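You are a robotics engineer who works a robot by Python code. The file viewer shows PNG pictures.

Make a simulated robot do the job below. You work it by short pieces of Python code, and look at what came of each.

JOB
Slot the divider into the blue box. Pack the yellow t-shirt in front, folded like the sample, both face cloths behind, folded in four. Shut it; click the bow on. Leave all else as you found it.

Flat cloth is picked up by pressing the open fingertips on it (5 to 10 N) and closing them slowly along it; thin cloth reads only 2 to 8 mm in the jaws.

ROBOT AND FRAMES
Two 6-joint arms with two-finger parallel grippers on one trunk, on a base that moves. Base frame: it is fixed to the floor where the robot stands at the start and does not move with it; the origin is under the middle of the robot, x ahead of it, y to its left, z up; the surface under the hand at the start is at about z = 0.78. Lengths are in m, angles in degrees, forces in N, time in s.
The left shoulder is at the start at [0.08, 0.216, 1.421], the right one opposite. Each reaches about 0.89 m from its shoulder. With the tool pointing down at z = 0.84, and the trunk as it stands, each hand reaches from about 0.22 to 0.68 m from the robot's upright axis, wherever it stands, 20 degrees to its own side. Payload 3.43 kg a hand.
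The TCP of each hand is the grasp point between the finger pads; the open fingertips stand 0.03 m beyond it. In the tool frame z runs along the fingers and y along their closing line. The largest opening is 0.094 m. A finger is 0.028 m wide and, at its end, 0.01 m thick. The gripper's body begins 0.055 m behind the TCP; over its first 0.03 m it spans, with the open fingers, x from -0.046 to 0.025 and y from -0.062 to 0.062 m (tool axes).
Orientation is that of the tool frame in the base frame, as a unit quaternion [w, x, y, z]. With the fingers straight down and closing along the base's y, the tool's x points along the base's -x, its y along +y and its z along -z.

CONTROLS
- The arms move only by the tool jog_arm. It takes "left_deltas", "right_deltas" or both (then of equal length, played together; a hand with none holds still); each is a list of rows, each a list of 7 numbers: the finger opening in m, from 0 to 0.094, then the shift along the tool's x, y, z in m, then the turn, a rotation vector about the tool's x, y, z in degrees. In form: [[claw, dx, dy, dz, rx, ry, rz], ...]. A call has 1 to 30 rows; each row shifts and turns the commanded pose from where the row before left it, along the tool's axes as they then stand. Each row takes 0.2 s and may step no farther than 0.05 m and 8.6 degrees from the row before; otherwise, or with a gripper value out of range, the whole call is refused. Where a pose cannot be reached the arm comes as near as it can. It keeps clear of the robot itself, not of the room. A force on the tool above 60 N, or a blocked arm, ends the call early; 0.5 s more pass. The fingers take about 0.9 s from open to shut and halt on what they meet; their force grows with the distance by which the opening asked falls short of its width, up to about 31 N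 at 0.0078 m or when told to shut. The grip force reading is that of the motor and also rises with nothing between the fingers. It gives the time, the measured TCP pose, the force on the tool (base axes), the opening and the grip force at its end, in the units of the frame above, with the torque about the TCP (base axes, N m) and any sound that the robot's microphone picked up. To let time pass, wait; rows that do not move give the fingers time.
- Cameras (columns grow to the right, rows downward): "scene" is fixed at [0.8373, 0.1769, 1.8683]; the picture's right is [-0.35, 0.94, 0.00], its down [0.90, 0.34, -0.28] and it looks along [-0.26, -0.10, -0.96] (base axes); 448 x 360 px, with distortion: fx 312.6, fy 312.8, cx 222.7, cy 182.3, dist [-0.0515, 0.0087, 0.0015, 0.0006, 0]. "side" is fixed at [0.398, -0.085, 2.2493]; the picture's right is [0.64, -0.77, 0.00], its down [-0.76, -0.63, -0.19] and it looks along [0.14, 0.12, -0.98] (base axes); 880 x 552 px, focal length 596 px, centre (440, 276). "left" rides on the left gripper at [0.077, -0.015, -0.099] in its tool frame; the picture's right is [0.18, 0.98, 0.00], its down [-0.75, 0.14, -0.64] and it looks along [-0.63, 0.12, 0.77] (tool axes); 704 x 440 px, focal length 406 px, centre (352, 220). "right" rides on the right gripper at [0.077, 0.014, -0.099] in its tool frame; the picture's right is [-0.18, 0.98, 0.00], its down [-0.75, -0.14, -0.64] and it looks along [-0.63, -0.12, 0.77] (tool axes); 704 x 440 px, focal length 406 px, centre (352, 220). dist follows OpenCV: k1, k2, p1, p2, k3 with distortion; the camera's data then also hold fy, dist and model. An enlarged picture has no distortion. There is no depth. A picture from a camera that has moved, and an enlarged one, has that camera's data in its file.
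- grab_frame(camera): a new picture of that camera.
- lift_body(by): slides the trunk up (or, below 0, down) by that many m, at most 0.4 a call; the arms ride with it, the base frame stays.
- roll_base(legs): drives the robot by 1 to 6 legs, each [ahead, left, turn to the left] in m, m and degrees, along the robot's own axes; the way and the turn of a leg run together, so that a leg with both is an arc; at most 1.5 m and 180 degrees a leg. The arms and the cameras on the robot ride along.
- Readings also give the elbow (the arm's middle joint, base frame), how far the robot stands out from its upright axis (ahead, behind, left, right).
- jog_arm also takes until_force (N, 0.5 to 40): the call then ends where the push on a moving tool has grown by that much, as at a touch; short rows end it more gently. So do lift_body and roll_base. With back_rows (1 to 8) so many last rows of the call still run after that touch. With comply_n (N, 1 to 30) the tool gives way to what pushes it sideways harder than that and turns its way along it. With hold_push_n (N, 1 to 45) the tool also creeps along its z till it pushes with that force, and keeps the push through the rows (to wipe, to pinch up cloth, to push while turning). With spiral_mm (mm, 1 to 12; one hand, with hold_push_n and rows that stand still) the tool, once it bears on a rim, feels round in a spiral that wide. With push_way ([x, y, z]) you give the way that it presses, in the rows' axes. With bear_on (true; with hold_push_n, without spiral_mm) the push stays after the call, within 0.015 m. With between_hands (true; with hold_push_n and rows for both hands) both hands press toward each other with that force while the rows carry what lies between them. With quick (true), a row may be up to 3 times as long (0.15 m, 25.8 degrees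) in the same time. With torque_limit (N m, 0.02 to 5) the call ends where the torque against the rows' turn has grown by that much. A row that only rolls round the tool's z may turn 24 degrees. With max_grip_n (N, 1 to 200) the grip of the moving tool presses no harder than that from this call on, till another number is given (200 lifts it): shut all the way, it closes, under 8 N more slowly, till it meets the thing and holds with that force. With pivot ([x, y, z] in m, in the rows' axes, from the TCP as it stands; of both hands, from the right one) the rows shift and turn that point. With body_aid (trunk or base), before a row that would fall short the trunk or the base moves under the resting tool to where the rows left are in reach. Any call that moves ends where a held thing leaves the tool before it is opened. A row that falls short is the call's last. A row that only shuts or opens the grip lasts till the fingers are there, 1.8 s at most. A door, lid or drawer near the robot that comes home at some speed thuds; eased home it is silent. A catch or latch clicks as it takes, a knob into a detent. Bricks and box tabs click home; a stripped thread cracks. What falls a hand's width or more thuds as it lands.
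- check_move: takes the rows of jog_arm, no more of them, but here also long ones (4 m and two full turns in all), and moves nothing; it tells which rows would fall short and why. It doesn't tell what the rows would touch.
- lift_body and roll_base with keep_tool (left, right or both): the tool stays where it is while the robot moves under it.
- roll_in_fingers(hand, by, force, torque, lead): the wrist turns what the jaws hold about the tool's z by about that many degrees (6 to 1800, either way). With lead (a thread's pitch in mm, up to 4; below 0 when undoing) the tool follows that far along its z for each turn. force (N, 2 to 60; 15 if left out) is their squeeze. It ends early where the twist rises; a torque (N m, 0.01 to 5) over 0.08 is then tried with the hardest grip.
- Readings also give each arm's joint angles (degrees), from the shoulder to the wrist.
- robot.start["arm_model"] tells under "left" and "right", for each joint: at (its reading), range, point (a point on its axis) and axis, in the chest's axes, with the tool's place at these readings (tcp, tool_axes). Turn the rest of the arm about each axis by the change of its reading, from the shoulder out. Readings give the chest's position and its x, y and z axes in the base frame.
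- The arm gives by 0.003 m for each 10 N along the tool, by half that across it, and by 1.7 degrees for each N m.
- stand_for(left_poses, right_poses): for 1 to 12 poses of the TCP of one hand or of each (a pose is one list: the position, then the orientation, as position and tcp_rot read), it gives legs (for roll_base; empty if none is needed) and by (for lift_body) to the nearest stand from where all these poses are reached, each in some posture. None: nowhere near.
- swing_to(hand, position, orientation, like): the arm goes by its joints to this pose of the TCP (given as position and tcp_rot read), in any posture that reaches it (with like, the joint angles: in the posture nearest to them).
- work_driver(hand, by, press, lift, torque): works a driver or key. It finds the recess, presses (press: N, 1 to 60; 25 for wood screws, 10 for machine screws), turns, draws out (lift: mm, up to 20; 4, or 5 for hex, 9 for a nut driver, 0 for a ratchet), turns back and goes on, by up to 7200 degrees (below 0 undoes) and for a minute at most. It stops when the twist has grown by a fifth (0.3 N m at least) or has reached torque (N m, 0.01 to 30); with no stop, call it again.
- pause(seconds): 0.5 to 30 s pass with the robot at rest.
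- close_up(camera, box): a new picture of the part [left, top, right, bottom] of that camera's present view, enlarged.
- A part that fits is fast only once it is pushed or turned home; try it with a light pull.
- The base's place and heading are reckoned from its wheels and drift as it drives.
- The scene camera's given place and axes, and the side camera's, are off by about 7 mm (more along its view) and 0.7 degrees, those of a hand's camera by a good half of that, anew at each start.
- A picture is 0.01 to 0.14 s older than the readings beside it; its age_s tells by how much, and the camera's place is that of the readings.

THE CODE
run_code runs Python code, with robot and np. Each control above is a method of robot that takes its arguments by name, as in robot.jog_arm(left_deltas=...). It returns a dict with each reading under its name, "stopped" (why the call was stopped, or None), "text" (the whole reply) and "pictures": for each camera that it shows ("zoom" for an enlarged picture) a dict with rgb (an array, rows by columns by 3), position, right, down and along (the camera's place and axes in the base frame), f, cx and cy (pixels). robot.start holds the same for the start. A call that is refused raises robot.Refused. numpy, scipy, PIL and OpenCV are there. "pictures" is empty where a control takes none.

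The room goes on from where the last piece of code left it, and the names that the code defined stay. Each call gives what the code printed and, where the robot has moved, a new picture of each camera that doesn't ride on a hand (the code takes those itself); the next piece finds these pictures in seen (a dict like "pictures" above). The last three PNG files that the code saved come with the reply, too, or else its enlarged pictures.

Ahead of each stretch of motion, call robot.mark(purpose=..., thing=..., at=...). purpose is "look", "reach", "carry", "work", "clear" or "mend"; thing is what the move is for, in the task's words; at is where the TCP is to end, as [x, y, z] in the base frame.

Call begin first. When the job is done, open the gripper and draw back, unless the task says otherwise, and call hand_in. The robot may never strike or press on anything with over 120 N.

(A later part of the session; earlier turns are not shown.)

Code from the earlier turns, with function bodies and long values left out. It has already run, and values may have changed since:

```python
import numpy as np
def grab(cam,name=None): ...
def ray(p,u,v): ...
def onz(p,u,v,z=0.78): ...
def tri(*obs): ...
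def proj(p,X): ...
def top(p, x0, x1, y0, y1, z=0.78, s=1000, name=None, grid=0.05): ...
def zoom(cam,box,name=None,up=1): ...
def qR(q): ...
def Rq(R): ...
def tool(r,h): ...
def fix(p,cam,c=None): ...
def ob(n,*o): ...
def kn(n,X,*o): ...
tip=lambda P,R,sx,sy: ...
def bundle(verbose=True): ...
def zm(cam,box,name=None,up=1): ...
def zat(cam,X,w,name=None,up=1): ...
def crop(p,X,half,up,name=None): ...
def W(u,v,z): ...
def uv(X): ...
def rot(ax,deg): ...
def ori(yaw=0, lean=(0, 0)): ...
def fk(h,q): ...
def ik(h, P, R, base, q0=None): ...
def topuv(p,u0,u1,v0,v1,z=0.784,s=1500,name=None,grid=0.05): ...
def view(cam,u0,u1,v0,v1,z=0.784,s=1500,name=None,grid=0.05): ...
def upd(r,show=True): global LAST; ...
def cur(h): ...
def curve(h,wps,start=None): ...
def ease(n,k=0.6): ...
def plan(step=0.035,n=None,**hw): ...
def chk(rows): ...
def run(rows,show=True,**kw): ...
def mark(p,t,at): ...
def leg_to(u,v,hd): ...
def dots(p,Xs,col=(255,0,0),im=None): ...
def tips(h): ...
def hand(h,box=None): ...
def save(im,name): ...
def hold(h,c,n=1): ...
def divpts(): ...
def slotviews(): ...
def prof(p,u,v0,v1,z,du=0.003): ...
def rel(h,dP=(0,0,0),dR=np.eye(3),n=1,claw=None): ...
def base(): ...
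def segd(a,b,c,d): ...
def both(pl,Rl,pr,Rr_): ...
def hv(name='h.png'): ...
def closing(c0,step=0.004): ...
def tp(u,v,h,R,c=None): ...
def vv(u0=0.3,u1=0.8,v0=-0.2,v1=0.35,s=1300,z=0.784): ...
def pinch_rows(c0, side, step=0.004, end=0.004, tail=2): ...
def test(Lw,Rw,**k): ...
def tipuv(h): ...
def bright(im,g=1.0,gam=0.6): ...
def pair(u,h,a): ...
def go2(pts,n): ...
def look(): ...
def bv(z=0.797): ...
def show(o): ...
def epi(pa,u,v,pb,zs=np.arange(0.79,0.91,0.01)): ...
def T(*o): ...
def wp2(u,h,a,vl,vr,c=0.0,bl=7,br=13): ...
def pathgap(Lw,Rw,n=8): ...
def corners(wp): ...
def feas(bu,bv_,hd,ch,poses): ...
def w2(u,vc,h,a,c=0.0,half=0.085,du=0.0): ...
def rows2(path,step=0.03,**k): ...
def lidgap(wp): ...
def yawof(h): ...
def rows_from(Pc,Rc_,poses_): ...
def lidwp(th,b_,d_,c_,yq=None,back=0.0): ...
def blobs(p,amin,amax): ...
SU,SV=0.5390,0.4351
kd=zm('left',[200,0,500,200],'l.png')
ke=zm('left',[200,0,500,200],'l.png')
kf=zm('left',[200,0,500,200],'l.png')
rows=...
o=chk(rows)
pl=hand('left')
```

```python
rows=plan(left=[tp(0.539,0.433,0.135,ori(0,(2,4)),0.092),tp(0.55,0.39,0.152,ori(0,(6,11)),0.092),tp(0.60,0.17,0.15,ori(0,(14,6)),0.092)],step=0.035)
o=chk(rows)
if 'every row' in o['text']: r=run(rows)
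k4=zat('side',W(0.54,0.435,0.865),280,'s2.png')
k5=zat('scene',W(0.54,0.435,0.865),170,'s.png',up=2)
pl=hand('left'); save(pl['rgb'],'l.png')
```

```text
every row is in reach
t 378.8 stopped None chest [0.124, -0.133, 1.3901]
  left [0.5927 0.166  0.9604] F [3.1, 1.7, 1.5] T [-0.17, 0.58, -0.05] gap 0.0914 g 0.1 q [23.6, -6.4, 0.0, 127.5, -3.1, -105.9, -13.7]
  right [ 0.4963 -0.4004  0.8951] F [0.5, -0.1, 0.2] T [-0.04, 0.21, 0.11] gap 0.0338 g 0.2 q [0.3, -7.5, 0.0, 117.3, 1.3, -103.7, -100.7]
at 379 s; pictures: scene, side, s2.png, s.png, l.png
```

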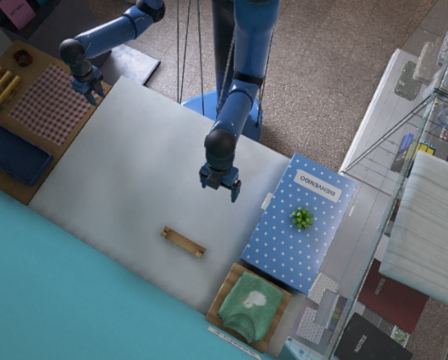

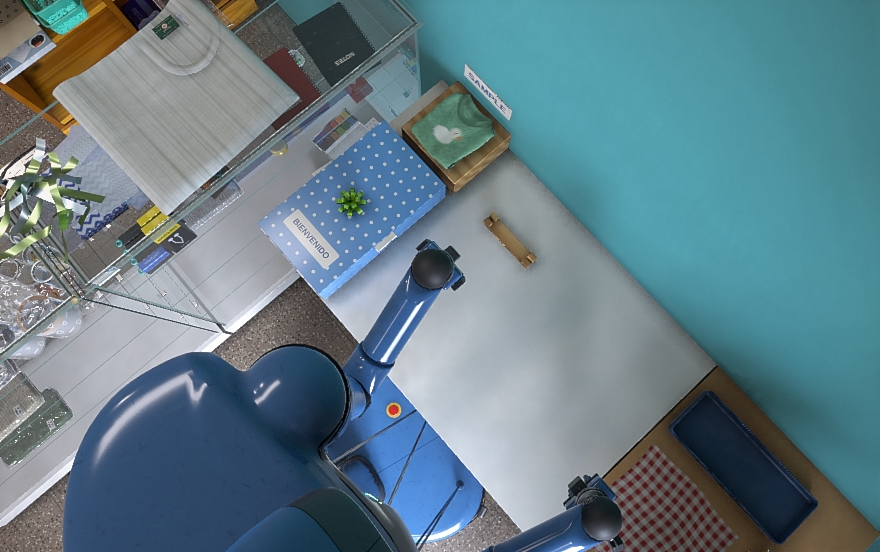

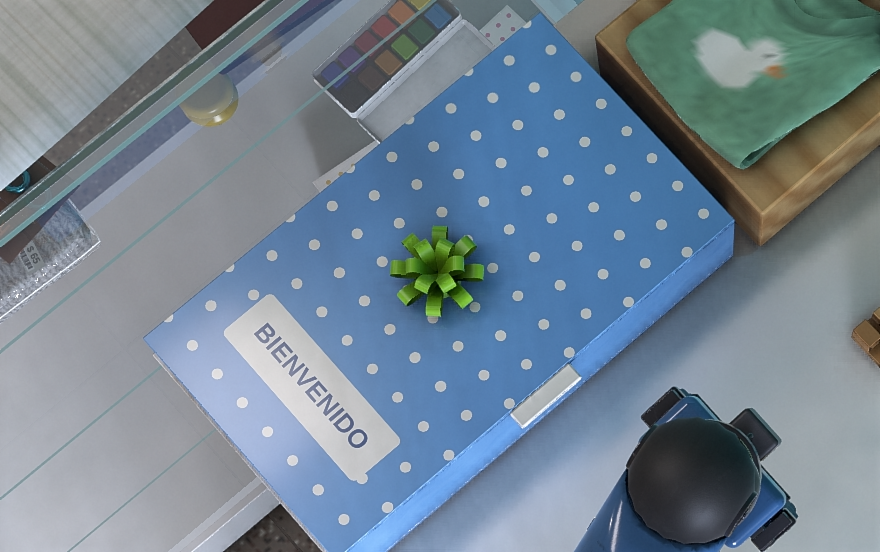

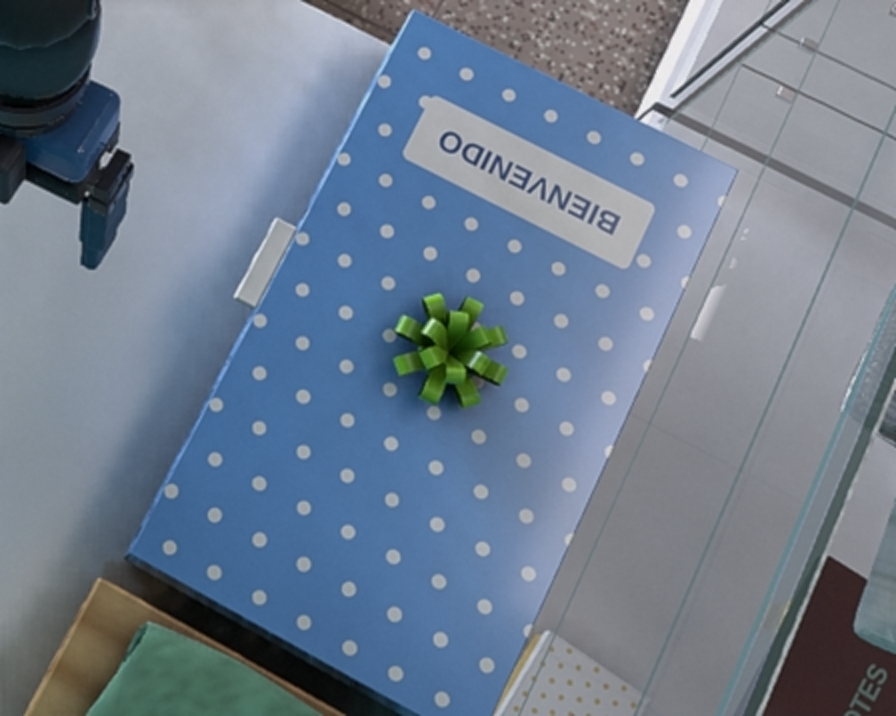

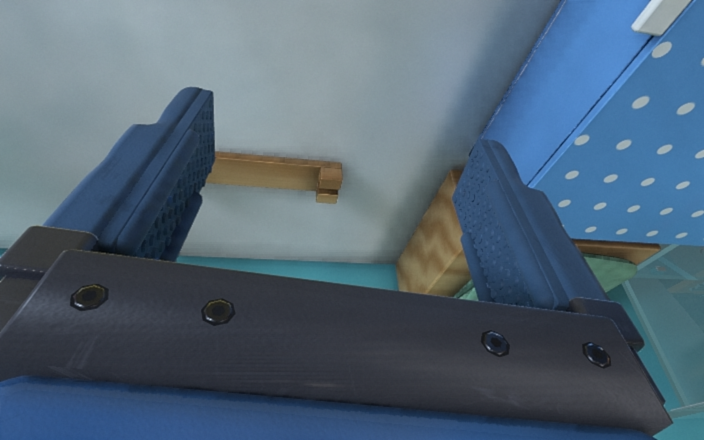

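```python
k2=zm('left',[520,0,704,200],'l.png')
s0=robot.start['pictures']['side']['rgb']; s1=robot.grab_frame(camera='side')['pictures']['side']['rgb']
save(np.concatenate([s0,s1],0),'cmp.png')
```

```text
at 379 s; pictures: l.png, cmp.png
```

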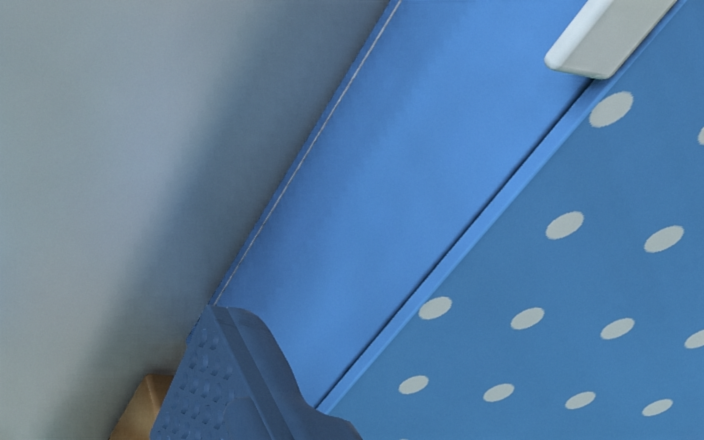

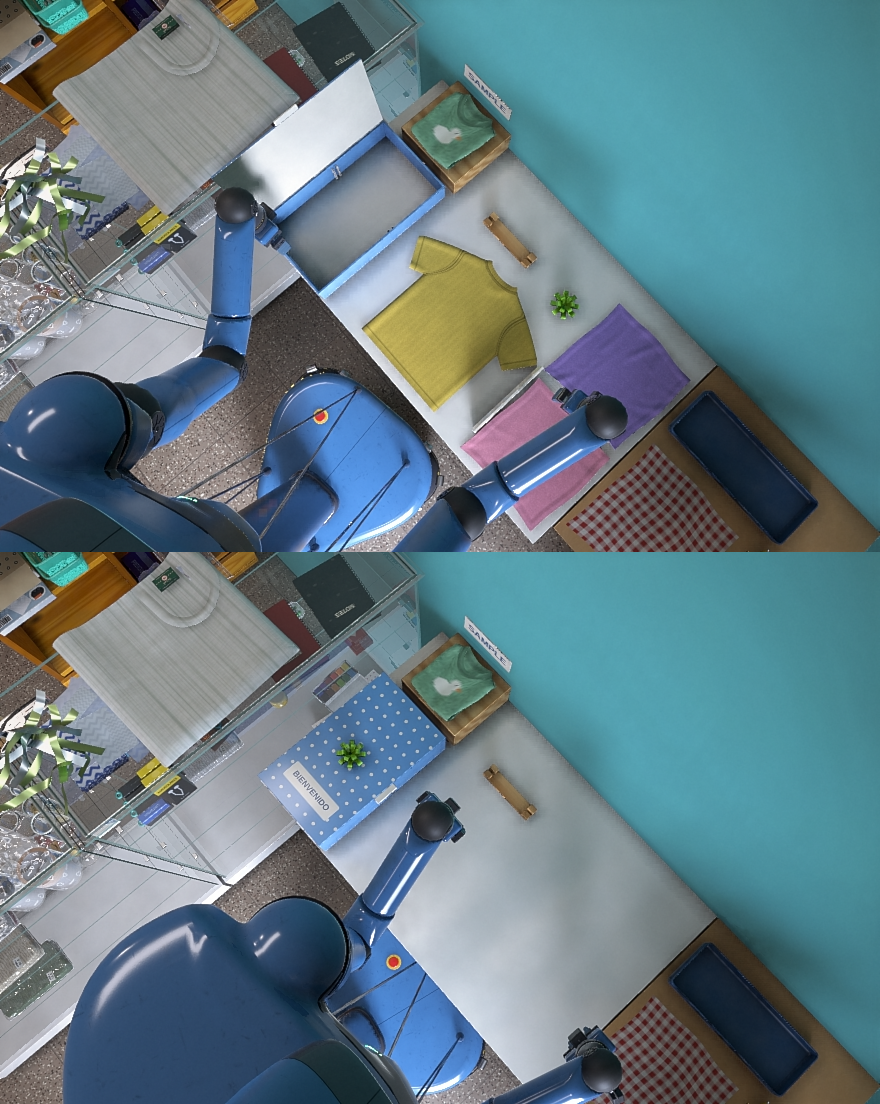

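Request:
hand_in()

```text
Handed in.
```

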